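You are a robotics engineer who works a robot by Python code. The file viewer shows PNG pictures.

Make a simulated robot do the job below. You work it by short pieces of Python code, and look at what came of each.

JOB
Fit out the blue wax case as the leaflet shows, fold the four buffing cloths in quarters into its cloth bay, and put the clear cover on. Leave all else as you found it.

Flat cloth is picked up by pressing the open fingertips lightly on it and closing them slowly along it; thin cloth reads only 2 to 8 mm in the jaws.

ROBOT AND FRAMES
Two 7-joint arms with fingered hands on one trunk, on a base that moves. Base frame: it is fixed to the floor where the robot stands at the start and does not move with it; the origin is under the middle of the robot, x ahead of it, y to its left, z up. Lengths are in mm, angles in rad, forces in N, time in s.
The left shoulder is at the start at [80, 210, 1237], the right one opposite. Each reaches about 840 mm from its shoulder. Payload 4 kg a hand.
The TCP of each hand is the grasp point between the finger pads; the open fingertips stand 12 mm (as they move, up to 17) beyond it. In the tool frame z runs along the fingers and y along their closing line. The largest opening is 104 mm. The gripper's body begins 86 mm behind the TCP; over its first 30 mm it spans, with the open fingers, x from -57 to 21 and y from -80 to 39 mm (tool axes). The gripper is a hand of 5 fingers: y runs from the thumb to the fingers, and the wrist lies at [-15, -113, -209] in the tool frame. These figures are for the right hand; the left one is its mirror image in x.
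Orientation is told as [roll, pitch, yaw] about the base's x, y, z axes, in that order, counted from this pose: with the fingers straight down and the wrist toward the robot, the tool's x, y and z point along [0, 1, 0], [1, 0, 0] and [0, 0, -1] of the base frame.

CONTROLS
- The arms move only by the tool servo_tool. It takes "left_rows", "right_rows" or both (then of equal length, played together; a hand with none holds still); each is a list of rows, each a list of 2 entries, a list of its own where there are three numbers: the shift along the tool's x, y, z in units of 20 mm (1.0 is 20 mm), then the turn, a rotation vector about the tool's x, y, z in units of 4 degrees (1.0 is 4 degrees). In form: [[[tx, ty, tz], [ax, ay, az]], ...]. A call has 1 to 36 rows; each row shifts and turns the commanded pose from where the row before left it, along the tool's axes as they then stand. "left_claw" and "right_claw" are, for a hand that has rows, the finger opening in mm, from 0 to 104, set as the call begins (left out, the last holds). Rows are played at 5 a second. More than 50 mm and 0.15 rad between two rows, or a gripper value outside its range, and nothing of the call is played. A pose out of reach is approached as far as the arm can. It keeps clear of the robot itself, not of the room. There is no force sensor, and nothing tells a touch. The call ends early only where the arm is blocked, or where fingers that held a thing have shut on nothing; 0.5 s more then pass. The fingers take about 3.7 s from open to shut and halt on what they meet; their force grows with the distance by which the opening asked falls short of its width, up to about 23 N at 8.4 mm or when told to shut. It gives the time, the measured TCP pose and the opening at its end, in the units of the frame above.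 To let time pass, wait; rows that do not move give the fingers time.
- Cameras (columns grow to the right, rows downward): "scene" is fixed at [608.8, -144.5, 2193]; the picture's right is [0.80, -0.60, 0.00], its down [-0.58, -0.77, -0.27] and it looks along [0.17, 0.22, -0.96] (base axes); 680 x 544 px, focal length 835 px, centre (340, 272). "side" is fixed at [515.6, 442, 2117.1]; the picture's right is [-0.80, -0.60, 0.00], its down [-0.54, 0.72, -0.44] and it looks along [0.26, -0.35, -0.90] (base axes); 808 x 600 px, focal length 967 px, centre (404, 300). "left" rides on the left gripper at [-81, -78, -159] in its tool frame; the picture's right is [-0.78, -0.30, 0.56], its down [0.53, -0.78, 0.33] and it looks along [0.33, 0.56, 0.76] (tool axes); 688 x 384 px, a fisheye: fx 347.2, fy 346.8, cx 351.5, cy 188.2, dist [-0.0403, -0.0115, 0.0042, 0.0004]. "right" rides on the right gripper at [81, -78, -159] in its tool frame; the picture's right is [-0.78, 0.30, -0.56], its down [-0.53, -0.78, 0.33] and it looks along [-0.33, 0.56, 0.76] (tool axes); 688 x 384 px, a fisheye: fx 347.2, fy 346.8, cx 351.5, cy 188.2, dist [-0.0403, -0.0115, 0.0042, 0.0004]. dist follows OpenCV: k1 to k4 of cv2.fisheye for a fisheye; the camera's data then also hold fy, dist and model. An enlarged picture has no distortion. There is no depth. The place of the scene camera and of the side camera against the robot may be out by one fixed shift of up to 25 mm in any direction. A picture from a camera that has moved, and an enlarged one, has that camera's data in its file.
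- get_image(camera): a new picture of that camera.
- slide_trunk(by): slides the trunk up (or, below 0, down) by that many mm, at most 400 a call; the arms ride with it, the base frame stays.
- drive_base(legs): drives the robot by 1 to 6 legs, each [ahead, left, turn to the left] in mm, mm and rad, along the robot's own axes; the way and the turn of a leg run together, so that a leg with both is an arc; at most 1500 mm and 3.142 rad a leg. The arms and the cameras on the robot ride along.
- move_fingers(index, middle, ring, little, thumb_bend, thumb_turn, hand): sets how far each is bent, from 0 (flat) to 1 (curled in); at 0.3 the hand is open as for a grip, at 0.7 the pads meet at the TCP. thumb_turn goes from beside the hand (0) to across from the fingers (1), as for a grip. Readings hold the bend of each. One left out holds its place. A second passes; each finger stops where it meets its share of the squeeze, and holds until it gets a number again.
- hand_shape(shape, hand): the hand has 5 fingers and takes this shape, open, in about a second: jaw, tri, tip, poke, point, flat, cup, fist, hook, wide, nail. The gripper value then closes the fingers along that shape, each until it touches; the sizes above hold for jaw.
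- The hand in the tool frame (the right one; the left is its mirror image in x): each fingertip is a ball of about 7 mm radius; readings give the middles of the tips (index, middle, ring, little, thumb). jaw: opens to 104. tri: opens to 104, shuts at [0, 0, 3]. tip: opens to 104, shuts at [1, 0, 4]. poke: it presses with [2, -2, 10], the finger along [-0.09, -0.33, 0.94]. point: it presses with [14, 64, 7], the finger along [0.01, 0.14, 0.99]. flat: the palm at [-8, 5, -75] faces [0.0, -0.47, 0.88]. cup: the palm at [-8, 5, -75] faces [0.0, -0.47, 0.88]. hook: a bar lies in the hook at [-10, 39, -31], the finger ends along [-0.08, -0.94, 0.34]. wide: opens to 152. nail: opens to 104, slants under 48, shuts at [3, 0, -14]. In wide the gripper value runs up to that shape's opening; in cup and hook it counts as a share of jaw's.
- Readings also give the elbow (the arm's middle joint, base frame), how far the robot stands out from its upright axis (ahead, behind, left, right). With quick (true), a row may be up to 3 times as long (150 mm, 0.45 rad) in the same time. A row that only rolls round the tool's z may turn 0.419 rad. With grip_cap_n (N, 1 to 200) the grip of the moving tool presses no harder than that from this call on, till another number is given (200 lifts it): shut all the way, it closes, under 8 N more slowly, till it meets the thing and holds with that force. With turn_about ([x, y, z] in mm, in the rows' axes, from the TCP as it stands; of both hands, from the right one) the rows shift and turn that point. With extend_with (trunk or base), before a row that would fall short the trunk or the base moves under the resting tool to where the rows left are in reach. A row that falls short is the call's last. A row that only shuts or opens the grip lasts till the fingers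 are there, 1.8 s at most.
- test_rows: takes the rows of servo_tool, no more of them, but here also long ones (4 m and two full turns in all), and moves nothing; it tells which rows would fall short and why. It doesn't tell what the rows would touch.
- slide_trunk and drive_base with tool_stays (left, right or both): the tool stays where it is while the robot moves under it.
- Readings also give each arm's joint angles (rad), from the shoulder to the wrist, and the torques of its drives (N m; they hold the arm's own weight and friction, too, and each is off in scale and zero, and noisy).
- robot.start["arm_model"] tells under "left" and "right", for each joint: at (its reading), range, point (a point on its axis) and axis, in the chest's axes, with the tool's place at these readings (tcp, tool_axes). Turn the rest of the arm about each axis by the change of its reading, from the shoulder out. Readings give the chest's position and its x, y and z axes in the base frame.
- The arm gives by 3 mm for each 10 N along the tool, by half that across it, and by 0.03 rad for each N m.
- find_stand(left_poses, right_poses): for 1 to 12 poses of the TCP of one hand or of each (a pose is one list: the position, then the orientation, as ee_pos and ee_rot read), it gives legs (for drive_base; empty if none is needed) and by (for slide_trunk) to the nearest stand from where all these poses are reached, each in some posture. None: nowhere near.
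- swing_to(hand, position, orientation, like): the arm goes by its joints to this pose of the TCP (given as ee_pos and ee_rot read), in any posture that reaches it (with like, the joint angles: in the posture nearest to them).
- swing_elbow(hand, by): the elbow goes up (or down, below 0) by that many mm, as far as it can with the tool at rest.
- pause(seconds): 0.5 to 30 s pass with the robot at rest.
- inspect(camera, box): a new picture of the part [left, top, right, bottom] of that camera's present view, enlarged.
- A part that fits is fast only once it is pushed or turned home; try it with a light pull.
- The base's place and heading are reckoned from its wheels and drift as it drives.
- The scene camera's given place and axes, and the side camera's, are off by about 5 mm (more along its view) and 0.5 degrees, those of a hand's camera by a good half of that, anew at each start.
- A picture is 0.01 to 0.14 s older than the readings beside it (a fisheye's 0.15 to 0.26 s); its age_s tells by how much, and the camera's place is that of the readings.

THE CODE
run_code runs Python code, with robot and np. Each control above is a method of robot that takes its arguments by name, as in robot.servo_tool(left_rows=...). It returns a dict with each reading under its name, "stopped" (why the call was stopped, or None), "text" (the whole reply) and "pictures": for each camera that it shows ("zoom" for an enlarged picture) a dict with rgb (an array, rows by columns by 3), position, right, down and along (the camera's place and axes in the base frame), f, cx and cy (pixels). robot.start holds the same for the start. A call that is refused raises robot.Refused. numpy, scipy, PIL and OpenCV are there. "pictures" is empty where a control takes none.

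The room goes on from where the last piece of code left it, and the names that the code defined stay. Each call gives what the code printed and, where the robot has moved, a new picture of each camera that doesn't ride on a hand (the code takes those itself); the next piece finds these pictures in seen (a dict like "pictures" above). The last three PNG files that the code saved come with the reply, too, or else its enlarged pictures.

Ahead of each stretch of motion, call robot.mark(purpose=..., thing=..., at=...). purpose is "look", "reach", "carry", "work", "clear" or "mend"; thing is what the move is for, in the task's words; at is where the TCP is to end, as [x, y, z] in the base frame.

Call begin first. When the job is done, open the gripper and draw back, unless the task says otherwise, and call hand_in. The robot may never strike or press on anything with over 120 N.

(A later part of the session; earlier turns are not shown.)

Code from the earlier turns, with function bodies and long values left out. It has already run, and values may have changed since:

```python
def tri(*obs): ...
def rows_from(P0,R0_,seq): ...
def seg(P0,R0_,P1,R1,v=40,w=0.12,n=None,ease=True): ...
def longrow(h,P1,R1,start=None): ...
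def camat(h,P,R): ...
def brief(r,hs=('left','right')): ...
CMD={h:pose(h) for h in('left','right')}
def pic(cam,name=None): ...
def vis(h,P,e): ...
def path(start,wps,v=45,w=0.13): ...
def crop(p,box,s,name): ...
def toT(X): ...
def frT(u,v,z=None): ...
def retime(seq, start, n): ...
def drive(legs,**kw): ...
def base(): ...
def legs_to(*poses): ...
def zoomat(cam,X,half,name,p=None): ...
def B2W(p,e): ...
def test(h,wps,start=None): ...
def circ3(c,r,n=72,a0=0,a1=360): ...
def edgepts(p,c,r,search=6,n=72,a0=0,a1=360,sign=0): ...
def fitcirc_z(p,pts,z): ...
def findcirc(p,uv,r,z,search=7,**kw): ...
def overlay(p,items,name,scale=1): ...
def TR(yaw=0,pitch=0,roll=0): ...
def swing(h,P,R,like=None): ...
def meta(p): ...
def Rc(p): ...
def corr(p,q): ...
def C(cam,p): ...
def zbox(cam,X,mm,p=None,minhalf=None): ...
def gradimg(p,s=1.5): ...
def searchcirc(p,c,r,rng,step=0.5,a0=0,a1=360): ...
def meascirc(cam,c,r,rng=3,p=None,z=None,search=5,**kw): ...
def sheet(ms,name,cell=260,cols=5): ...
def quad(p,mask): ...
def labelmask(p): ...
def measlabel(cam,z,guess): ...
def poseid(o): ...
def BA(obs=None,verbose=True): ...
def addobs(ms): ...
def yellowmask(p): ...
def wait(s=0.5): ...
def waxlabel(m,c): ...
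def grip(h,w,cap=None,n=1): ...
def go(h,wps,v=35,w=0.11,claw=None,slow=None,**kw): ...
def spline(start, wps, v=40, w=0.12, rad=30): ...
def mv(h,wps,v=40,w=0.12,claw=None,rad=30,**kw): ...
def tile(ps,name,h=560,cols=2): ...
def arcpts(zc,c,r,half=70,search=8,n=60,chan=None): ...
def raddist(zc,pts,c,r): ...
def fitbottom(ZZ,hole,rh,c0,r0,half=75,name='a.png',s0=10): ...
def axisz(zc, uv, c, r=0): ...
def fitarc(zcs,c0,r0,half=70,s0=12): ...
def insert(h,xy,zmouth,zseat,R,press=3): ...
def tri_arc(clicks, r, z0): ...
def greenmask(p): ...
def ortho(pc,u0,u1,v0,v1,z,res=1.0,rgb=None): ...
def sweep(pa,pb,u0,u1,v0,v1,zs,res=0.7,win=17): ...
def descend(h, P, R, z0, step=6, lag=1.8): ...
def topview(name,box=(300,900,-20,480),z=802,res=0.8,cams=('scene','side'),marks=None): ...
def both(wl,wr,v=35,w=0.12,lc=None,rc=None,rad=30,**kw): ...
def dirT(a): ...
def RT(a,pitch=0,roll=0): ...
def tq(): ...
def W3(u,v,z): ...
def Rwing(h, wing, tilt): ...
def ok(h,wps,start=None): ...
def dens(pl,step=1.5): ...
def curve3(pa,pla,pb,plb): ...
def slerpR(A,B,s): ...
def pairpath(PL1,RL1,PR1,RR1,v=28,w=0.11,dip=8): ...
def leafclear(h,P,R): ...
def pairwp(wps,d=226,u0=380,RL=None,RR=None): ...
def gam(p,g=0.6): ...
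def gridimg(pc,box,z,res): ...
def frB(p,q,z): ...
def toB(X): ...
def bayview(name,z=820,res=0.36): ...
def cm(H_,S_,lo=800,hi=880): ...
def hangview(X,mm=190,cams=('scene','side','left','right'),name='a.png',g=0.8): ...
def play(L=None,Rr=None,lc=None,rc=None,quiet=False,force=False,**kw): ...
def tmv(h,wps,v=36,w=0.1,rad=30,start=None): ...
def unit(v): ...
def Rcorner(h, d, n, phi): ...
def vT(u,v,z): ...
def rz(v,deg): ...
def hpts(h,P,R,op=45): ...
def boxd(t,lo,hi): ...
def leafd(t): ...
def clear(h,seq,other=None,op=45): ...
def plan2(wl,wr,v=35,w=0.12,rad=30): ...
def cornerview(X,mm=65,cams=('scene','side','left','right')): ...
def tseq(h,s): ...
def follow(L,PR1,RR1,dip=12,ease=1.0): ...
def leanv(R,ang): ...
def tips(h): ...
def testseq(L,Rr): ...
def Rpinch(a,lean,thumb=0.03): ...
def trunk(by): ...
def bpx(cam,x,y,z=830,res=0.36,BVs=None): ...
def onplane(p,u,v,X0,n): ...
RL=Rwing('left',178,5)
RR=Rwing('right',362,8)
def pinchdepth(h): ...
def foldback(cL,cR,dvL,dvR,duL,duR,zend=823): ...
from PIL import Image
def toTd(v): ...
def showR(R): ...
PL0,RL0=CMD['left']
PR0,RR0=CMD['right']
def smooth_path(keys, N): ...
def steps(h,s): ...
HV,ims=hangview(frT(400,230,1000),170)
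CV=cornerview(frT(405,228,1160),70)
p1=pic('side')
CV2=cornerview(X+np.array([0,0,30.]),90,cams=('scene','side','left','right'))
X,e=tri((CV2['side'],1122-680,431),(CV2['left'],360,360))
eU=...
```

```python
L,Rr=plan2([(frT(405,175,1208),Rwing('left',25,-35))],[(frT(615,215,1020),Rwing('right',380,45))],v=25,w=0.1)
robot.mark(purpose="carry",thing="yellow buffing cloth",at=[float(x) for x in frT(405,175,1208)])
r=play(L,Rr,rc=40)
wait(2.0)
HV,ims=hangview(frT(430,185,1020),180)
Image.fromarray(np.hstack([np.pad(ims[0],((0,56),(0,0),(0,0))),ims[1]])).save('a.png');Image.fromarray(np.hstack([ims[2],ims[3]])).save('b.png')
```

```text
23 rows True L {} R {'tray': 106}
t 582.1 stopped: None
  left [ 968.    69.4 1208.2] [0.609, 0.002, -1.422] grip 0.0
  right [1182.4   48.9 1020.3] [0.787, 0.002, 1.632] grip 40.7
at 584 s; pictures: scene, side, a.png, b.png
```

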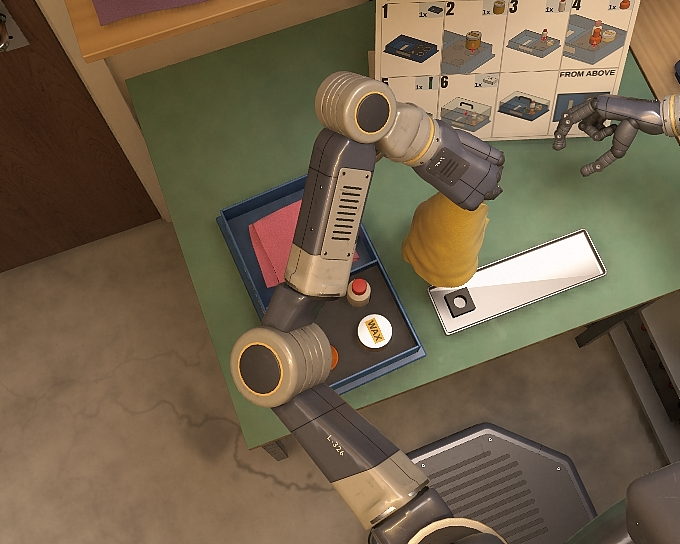

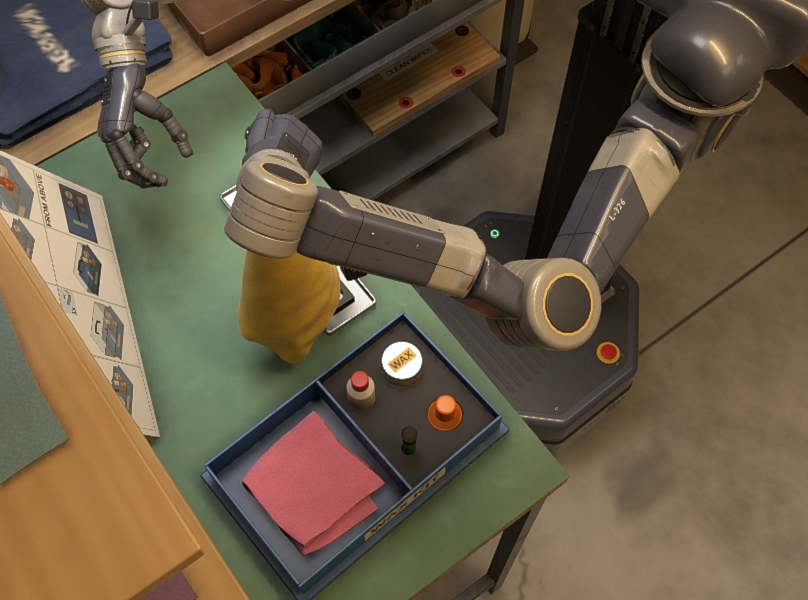

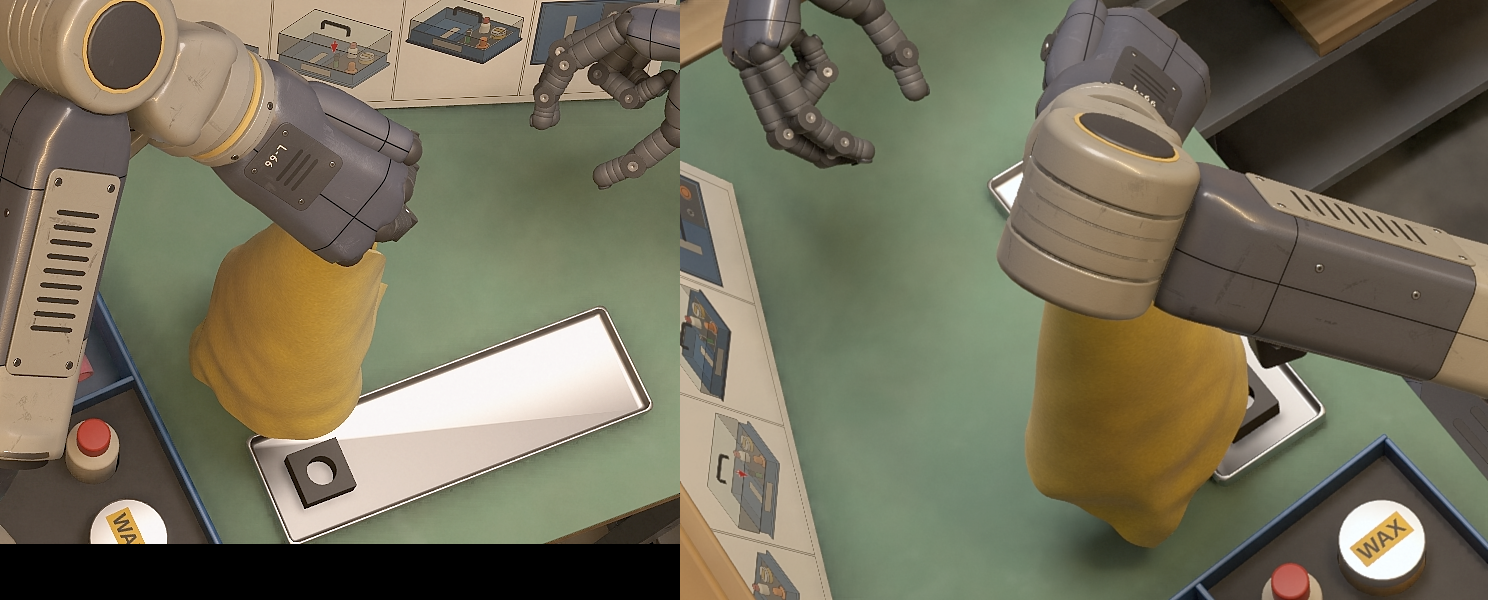

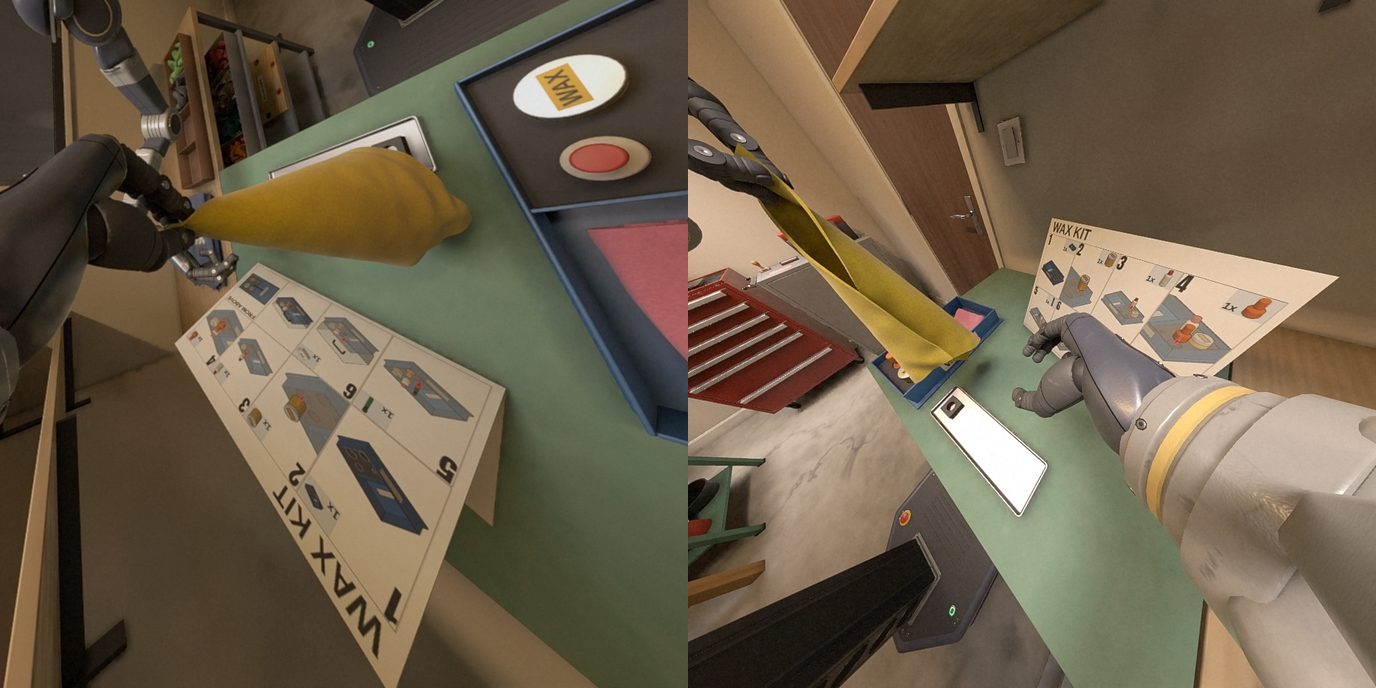

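```python
CV=cornerview(frT(440,185,1010),75)
```

```text
at 584 s; pictures: a.png, b.png
```

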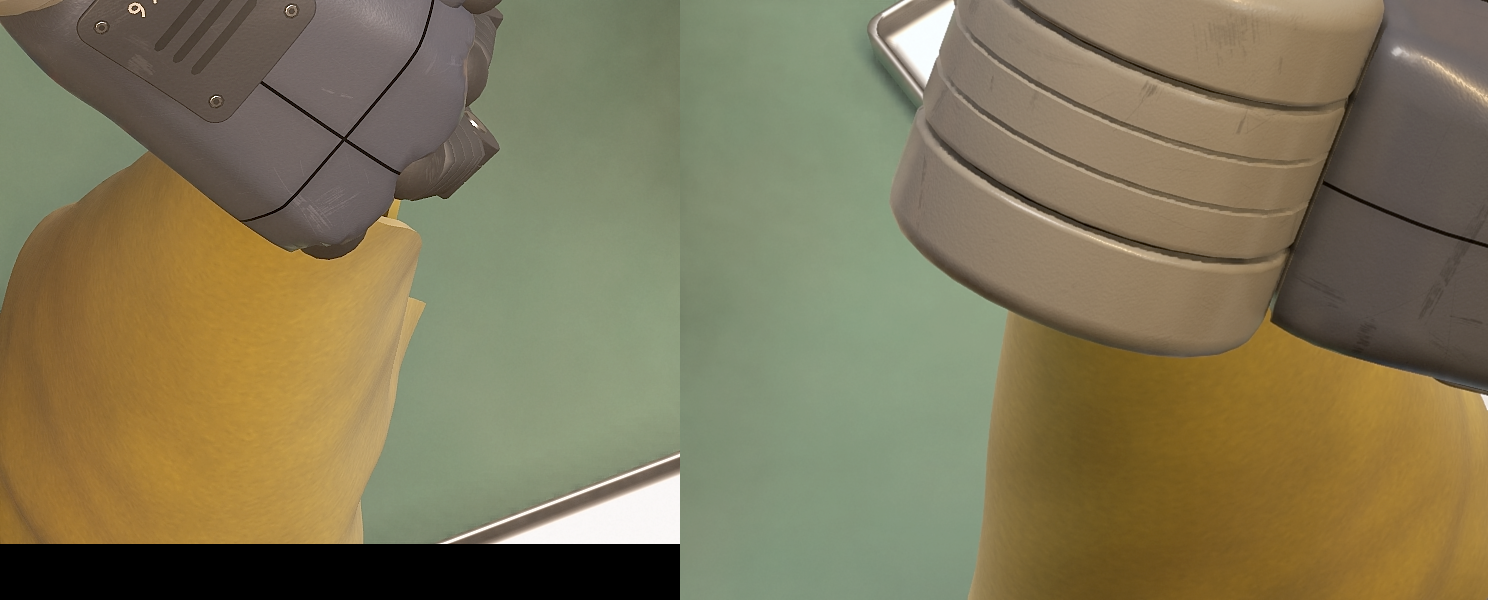

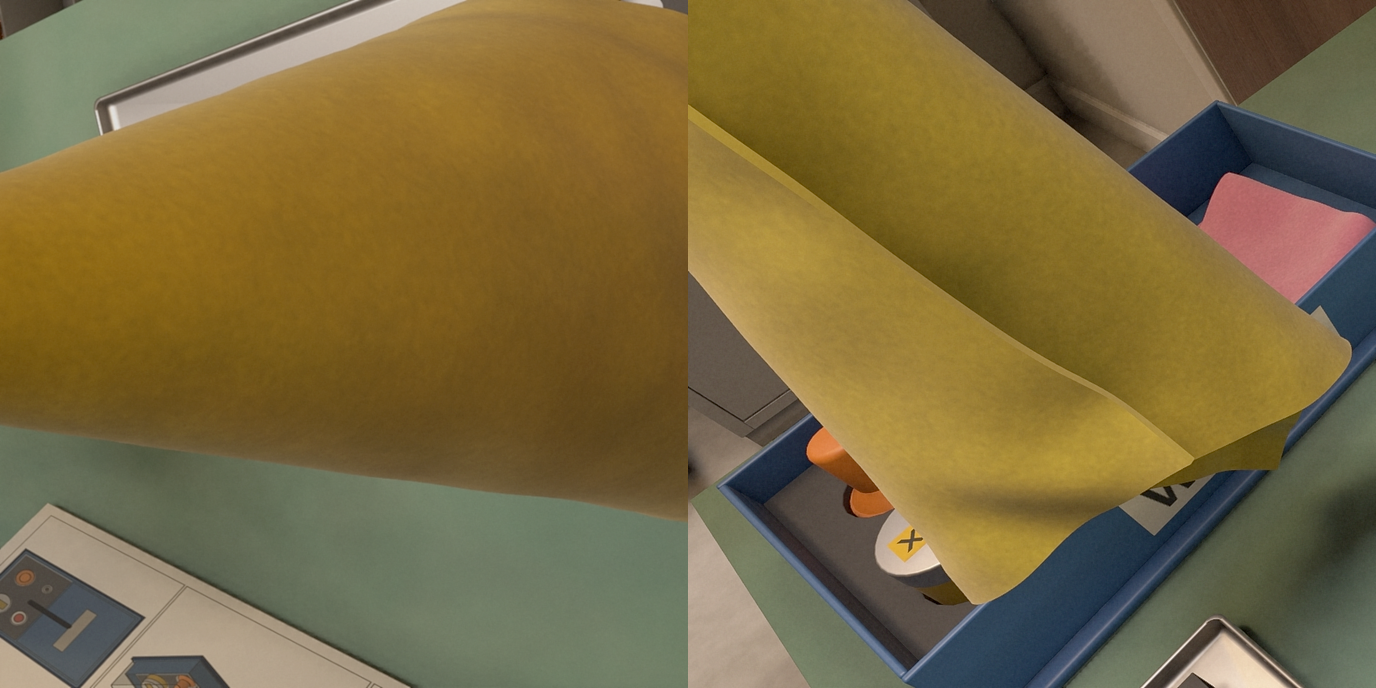

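```python
X,e=tri((CV['scene'],425,303),(CV['right'],1193-688,459)); print(toT(X),e)
eD=curve3(CV['scene'],[(425,303),(412,335),(400,370),(390,410),(380,455),(365,490)],CV['right'],[(x-688,y) for x,y in [(1193,459),(1165,480),(1130,502),(1090,522),(1050,555),(1010,588),(978,603)]])
for p_,er in eD: print(np.round(p_,1),np.round(er,1))
print(toT(CV['right']['position']))
```

```text
[466.86 178.25 981.87] [0.91 0.91]
[466.8 177.1 982.4] 0.1
[461.  170.8 978. ] 0.1
[455.  163.6 974.2] 0.1
[448.6 154.3 971.6] 0.1
[441.8 143.9 968.5] 0.1
[435.4 137.2 963.1] 0.0
[ 696.99  162.1  1190.81]
at 584 s; pictures: none, as the robot has not moved
```

```python
Xw=frT(466.8,177.3,982.3)
up=unit(W3(-0.41,-0.25,0.88)); lo=unit(W3(-0.57,-0.74,-0.35))
d=unit(up+lo); n=-unit(np.cross(up,lo)); print(toTd(d).round(2),toTd(n).round(2))
for phi in (45,52):
    R=Rcorner('right',d,n,phi); G=Xw+24*d
    pre=G-70*unit(R[:,2]+d)
    s=spline(CMD['right'],[(pre,R),(G,R)],v=30,w=0.11,rad=15)
    print(phi,showR(R),toT(pre).round(0),tseq('right',s),clear('right',s,[CMD['left']]*len(s)))
```

```text
[-0.66 -0.67  0.35] [-0.74  0.65 -0.16]
45 [[-0.38, -0.21, 0.9], [-0.74, 0.65, -0.16], [-0.55, -0.73, -0.4]] [497. 214. 993.] ok {'leaf': 102}
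52 [[-0.44, -0.3, 0.85], [-0.74, 0.65, -0.16], [-0.5, -0.7, -0.51]] [496. 215. 997.] ok {'hand': 112}
at 584 s; pictures: scene, side
```

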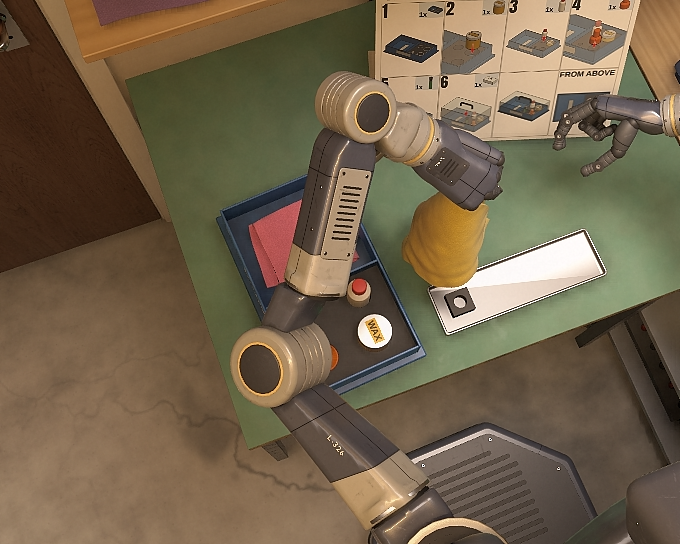

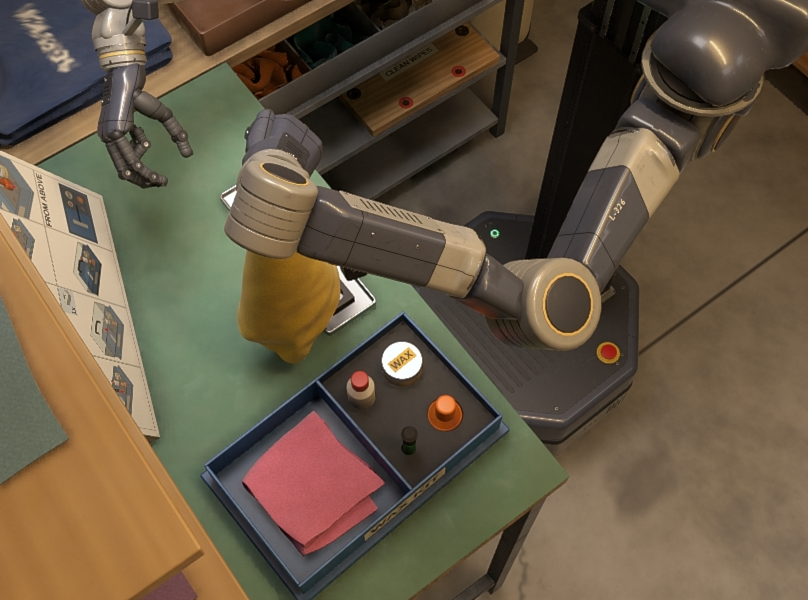

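```python
CV0=CV
R=Rcorner('right',d,n,46); G=Xw+24*d
pre=G-62*unit(R[:,2]+d)
robot.mark(purpose="reach",thing="yellow buffing cloth, side corner",at=[float(x) for x in pre])
r=mv('right',[(pre,R)],v=28,w=0.11,claw=32)
wait(0.5)
CV=cornerview(Xw+10*d,60,cams=('scene','side','left','right'))
```

```text
t 586.1 stopped: None
  right [1061.7   78.1  992.8] [1.131, 0.162, 2.136] grip 32.8
at 587 s; pictures: scene, side, a.png, b.png
```

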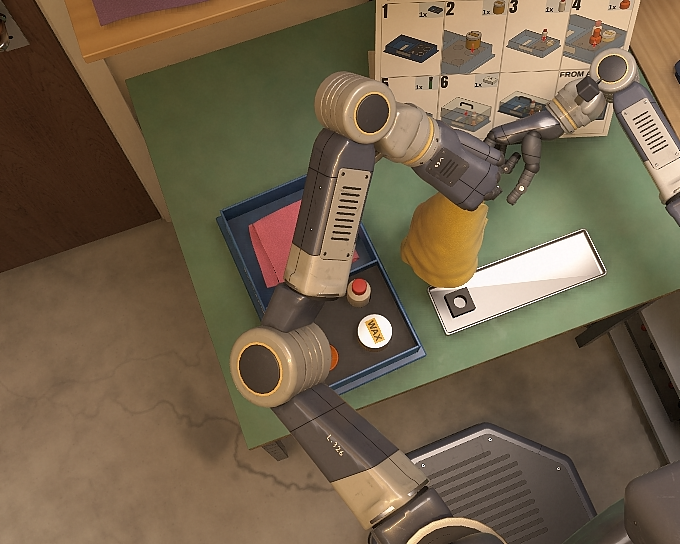

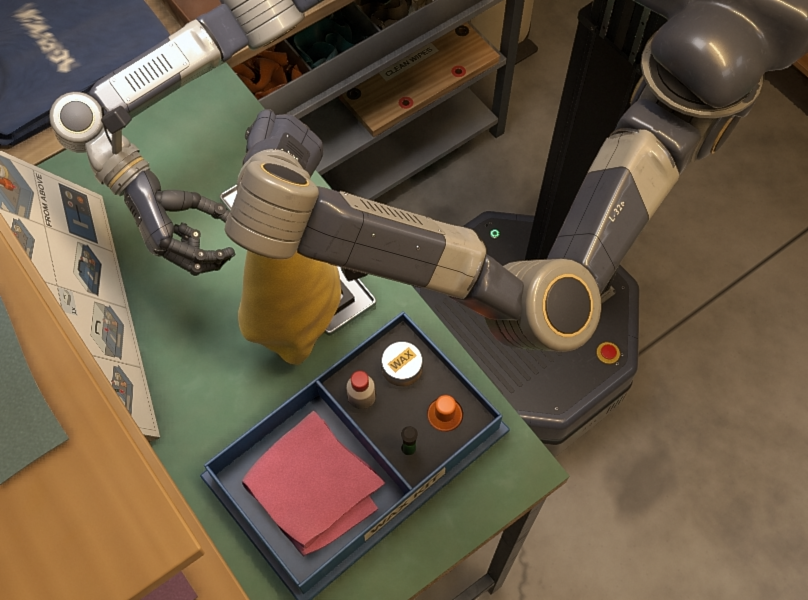

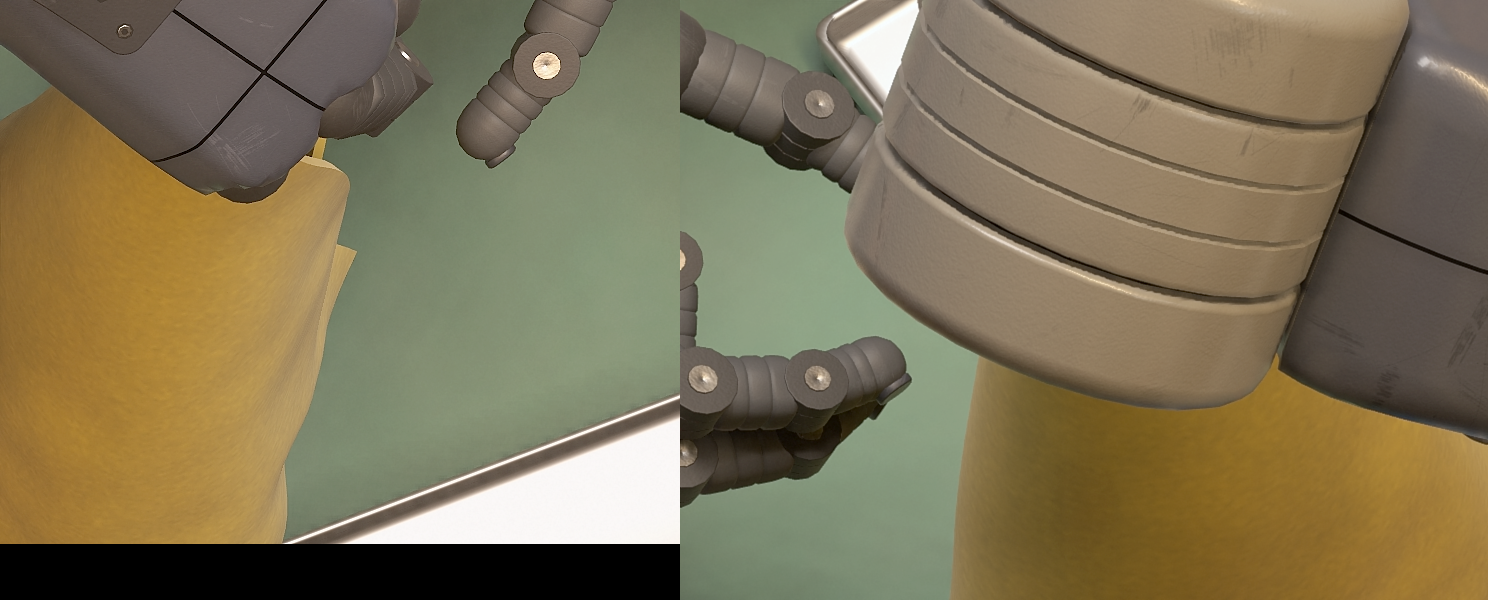

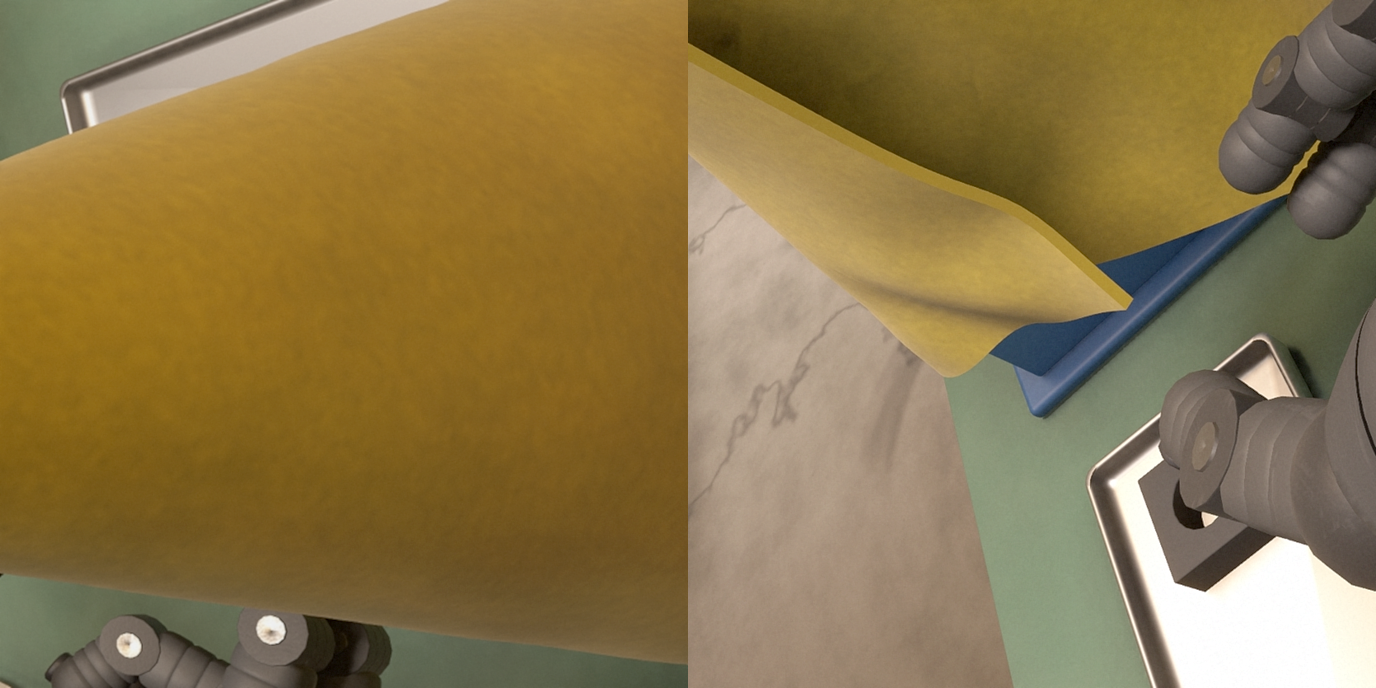

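```python
X,e=tri((CV['scene'],356,251),(CV['right'],1128-688,309)); print(toT(X),e)
X2,e=tri((CV0['right'],1193-688,459),(CV['right'],1128-688,309)); print(toT(X2),e)
eI=curve3(CV['right'],[(x-688,y) for x,y in [(1100,265),(1150,247),(1200,229),(1250,210),(1285,196)]],CV0['right'],[(x-688,y) for x,y in [(1195,459),(1230,443),(1280,421),(1320,398),(1345,370),(1352,348)]])
for p_,er in eI: print('inner',np.round(p_,1),np.round(er,1), round((frT(*p_)-X)@n,1), round((frT(*p_)-X)@d,1))
eU=curve3(CV['right'],[(x-688,y) for x,y in [(1128,309),(1080,268),(1030,222),(1000,207),(940,190),(860,150),(760,98)]],CV0['right'],[(x-688,y) for x,y in [(1193,459),(1160,432),(1115,398),(1060,372),(1000,333),(920,280),(830,215),(700,125)]])
for p_,er in eU: print('upper',np.round(p_,1),np.round(er,1), round((frT(*p_)-X)@n,1))
```

```text
[466.47 178.13 981.15] [1.39 1.39]
[465.57 179.21 981.03] [0.02 0.02]
inner [457.4 179.1 979.9] 10.3 7.5 4.9
inner [440.1 180.9 960.2] 4.4 24.8 8.1
inner [429.1 187.  945.2] 0.0 39.4 6.0
inner [431.2 199.2 941.5] 0.0 46.3 -4.8
inner [431.7 207.6 938.1] 0.0 51.9 -12.0
upper [465.6 179.2 981. ] 0.0 1.4
upper [459.6 178.4 992.6] 0.2 3.4
upper [ 451.7  177.2 1003. ] 0.2 6.8
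upper [ 449.6  175.6 1008.9] 0.2 6.4
upper [ 449.4  172.2 1020.9] 0.0 2.4
upper [ 446.5  169.5 1036.8] 0.1 0.3
upper [ 443.   166.7 1054.8] 0.1 -1.9
at 587 s; pictures: none, as the robot has not moved
```

```python
Xw=frT(465.6,179.0,981.2)
G=Xw+24*d-2*R[:,2]+0.5*n
robot.mark(purpose="reach",thing="yellow buffing cloth, side corner",at=[float(x) for x in G])
r=mv('right',[(G,R)],v=18,claw=28)
CV=cornerview(Xw+15*d,50,cams=('scene','side','left','right'))
```

```text
t 588.4 stopped: None
  right [1010.4   48.   989.8] [1.131, 0.164, 2.133] grip 25.7
at 588 s; pictures: scene, side, a.png, b.png
```

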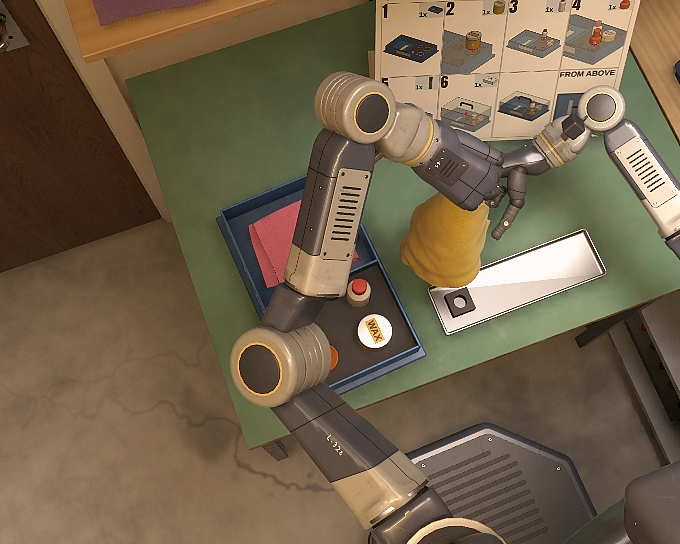

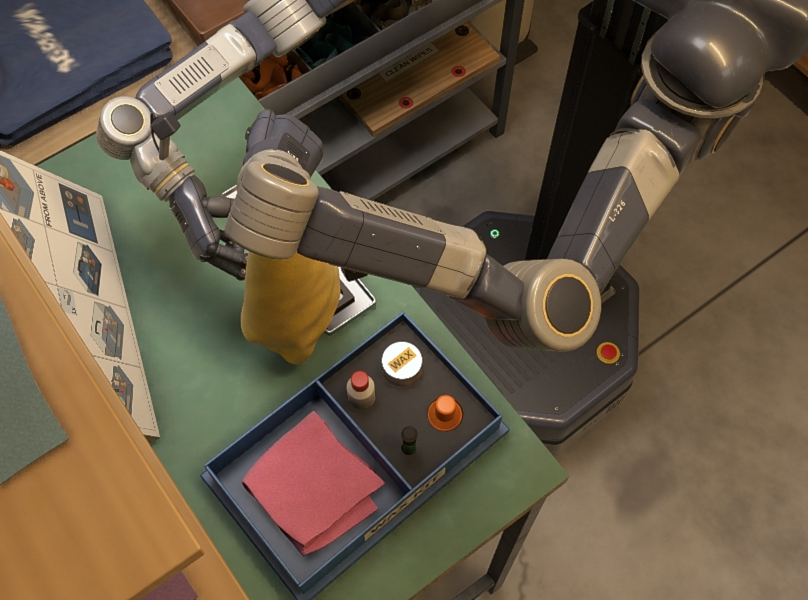

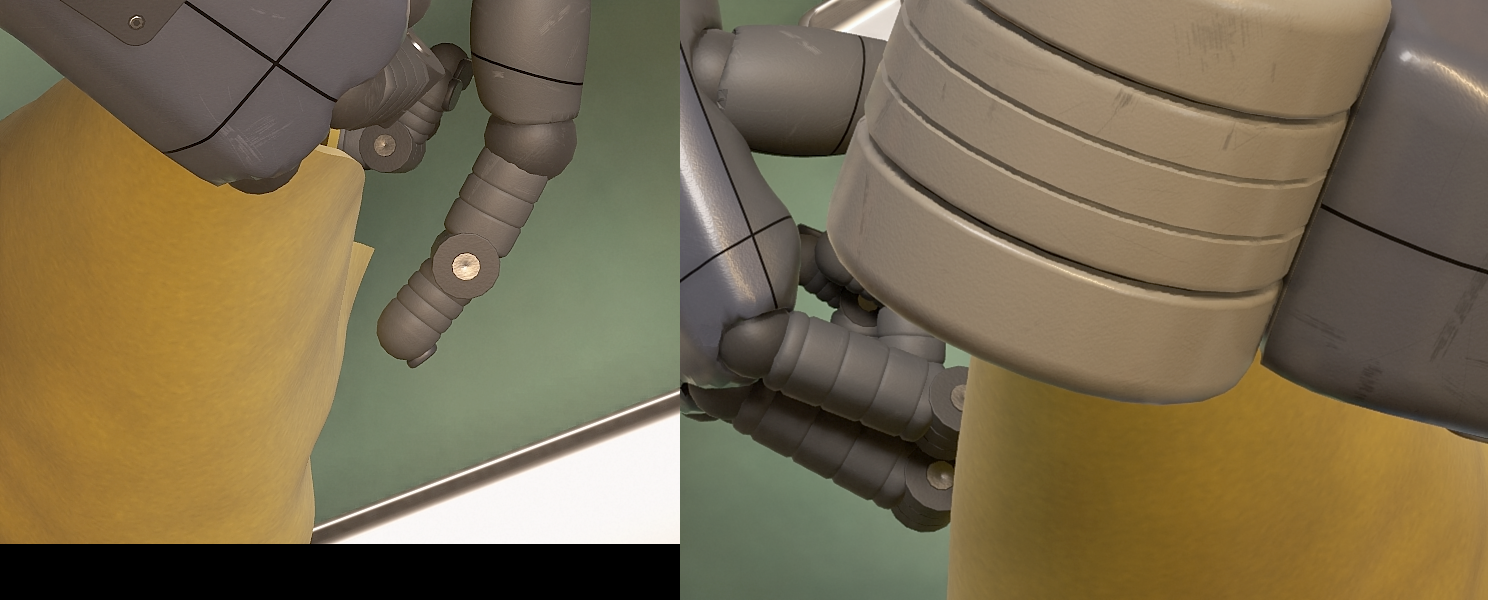

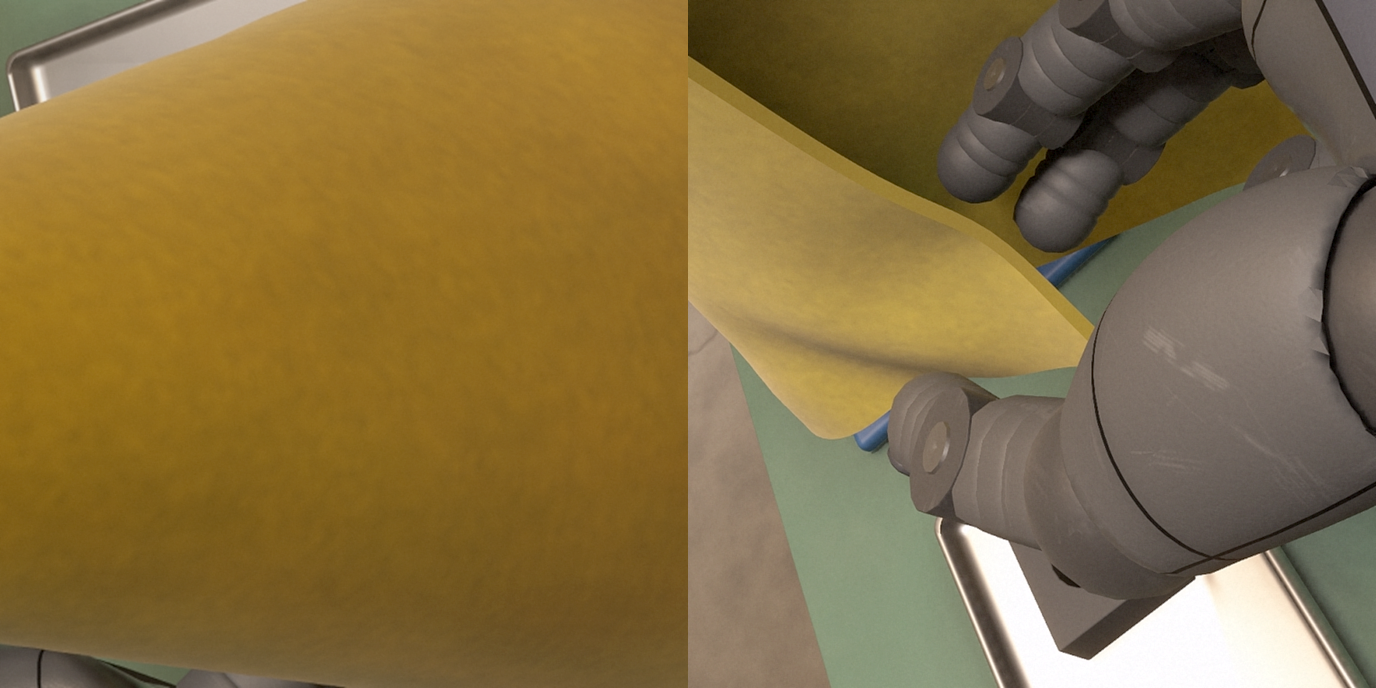

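```python
r=grip('right',0,10,n=1)
CV=cornerview(G,40,cams=('scene','right'))
PL0,RL0=CMD['left']; PR0,RR0=CMD['right']
print(np.linalg.norm(PL0-PR0))
RL=Rwing('left',178,5); RR=Rwing('right',362,8)
L,Rr=pairpath(frT(364,160,1104),RL,frT(596,160,1104),RR)
print(len(L),[int(np.linalg.norm(a[0]-b[0])) for a,b in zip(L,Rr)],testseq(L,Rr),clear('left',L,Rr))
print([toT(a[0]).round(0).tolist() for a in L[::4]]);print([toT(a[0]).round(0).tolist() for a in Rr[::4]])
```

```text
t 589.7 None grip 0.0 [[9.8, 3.2, 4.2], [-8.8, 4.6, 5.7], [-23.7, -7.8, -55.1], [-36.1, -7.8, -61.1], [-0.4, -9.4, 4.0]]
Traceback (most recent call last):
  File "code233", line 2, in <module>
    CV=cornerview(G,40,cams=('scene','right'))
  File "code132", line 12, in cornerview
    Image.fromarray(np.hstack([np.pad(ims[0],((0,600-ims[0].shape[0]),(0,0),(0,0))),ims[1]])).save('a.png'); Image.fromarray(np.hstack(ims[2:])).save('b.png')
                    ~~~~~~~~~^^^^^^^^^^^^^^^^^^^^^^^^^^^^^^^^^^^^^^^^^^^^^^^^^^^^^^^^^^^^^^^
ValueError: all the input array dimensions except for the concatenation axis must match exactly, but along dimension 0, the array at index 0 has size 600 and the array at index 1 has size 688
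at 590 s; pictures: scene, side, 1847_zoom.png, 1849_zoom.png
```

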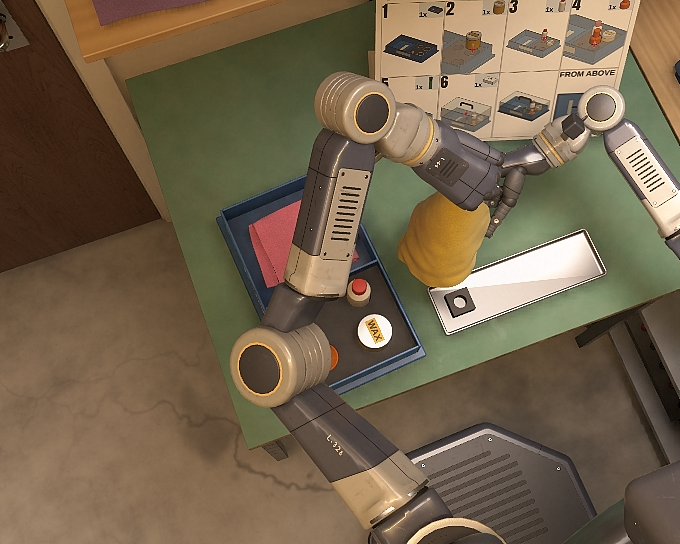

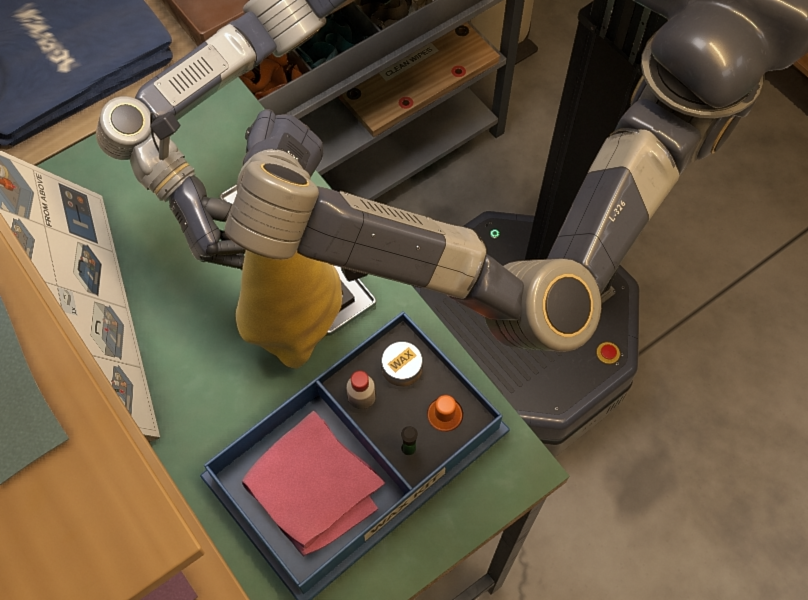

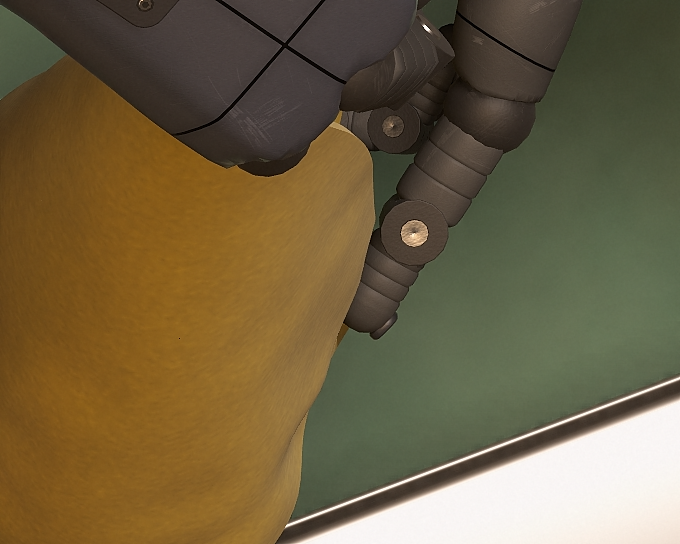

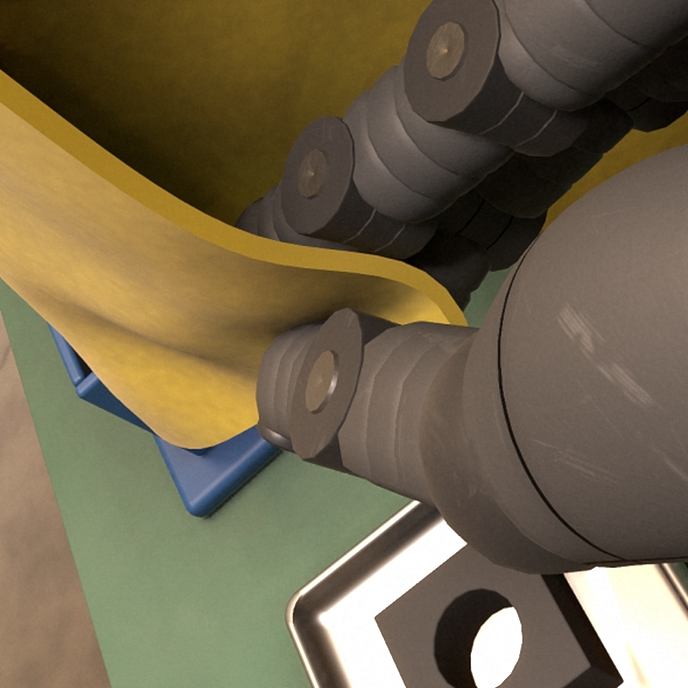

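```python
PL0,RL0=CMD['left']; PR0,RR0=CMD['right']
print(np.linalg.norm(PL0-PR0))
RL=Rwing('left',178,5); RR=Rwing('right',362,8)
L,Rr=pairpath(frT(364,160,1104),RL,frT(596,160,1104),RR)
print(len(L),[int(np.linalg.norm(a[0]-b[0])) for a,b in zip(L,Rr)],testseq(L,Rr),clear('left',L,Rr),steps('left',L))
print([toT(a[0]).round(0).tolist() for a in L[::4]]);print([toT(a[0]).round(0).tolist() for a in Rr[::4]])
```

```text
222.50790463675335
26 [222, 221, 220, 220, 219, 219, 219, 218, 218, 218, 218, 218, 219, 219, 220, 220, 221, 222, 223, 224, 226, 227, 228, 229, 231, 231] True {'hand': 60} (np.float64(4.5), np.float64(0.108))
[[404.0, 175.0, 1206.0], [398.0, 172.0, 1189.0], [391.0, 170.0, 1173.0], [384.0, 168.0, 1156.0], [378.0, 165.0, 1139.0], [371.0, 163.0, 1123.0], [365.0, 160.0, 1106.0]]
[[456.0, 165.0, 990.0], [494.0, 163.0, 992.0], [527.0, 162.0, 1001.0], [555.0, 161.0, 1018.0], [576.0, 160.0, 1040.0], [591.0, 160.0, 1068.0], [596.0, 160.0, 1100.0]]
at 591 s; pictures: scene, side
```

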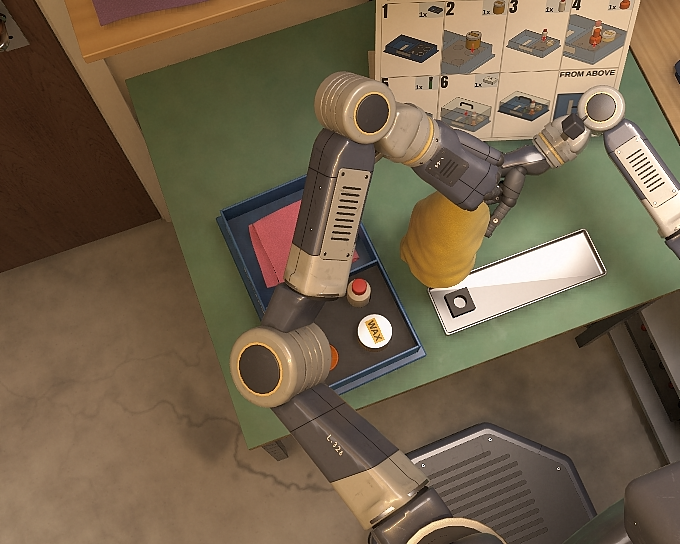

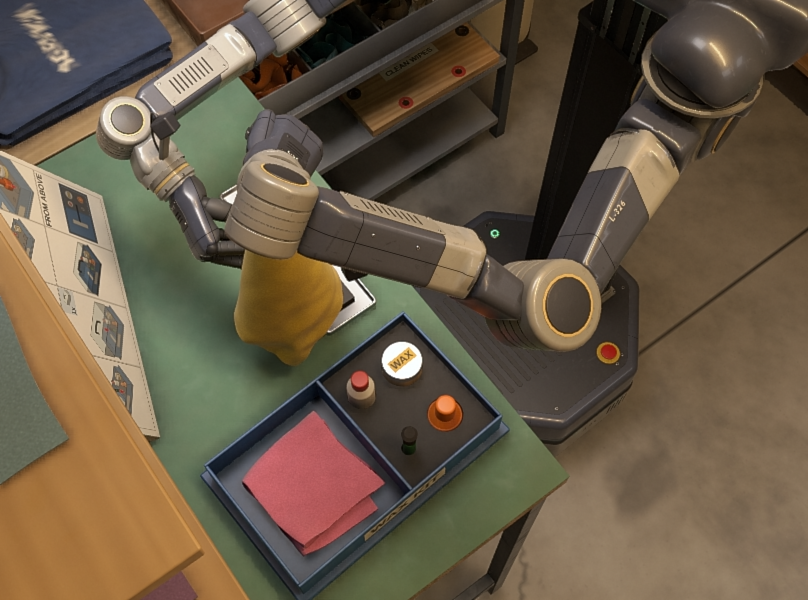

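```python
def bump(s,h):
    N=len(s); return [(p+np.array([0,0,h*np.sin(np.pi*(i+1)/N)**1.3]),R_) for i,(p,R_) in enumerate(s)]
L2,Rr2=bump(L,35),bump(Rr,35)
L2[-1]=L[-1];Rr2[-1]=Rr[-1]
if testseq(L2,Rr2):
    robot.mark(purpose="work",thing="yellow buffing cloth, spread by two corners",at=[float(x) for x in frT(364,160,1104)])
    r=play(L2,Rr2)
    wait(1.5)
    HV,ims=hangview(frT(480,160,990),190)
    Image.fromarray(np.hstack([np.pad(ims[0],((0,56),(0,0),(0,0))),ims[1]])).save('a.png');Image.fromarray(np.hstack([ims[2],ims[3]])).save('b.png')
```

```text
code235:2: RuntimeWarning: invalid value encountered in scalar power
  N=len(s); return [(p+np.array([0,0,h*np.sin(np.pi*(i+1)/N)**1.3]),R_) for i,(p,R_) in enumerate(s)]
t 596.8 stopped: None
  left [ 924.4   67.1 1103.4] [-0.084, -0.002, 1.25] grip 0.0
  right [1148.1    1.8 1104.2] [0.14, 0.0, 1.318] grip 0.0
at 598 s; pictures: scene, side, a.png, b.png
```

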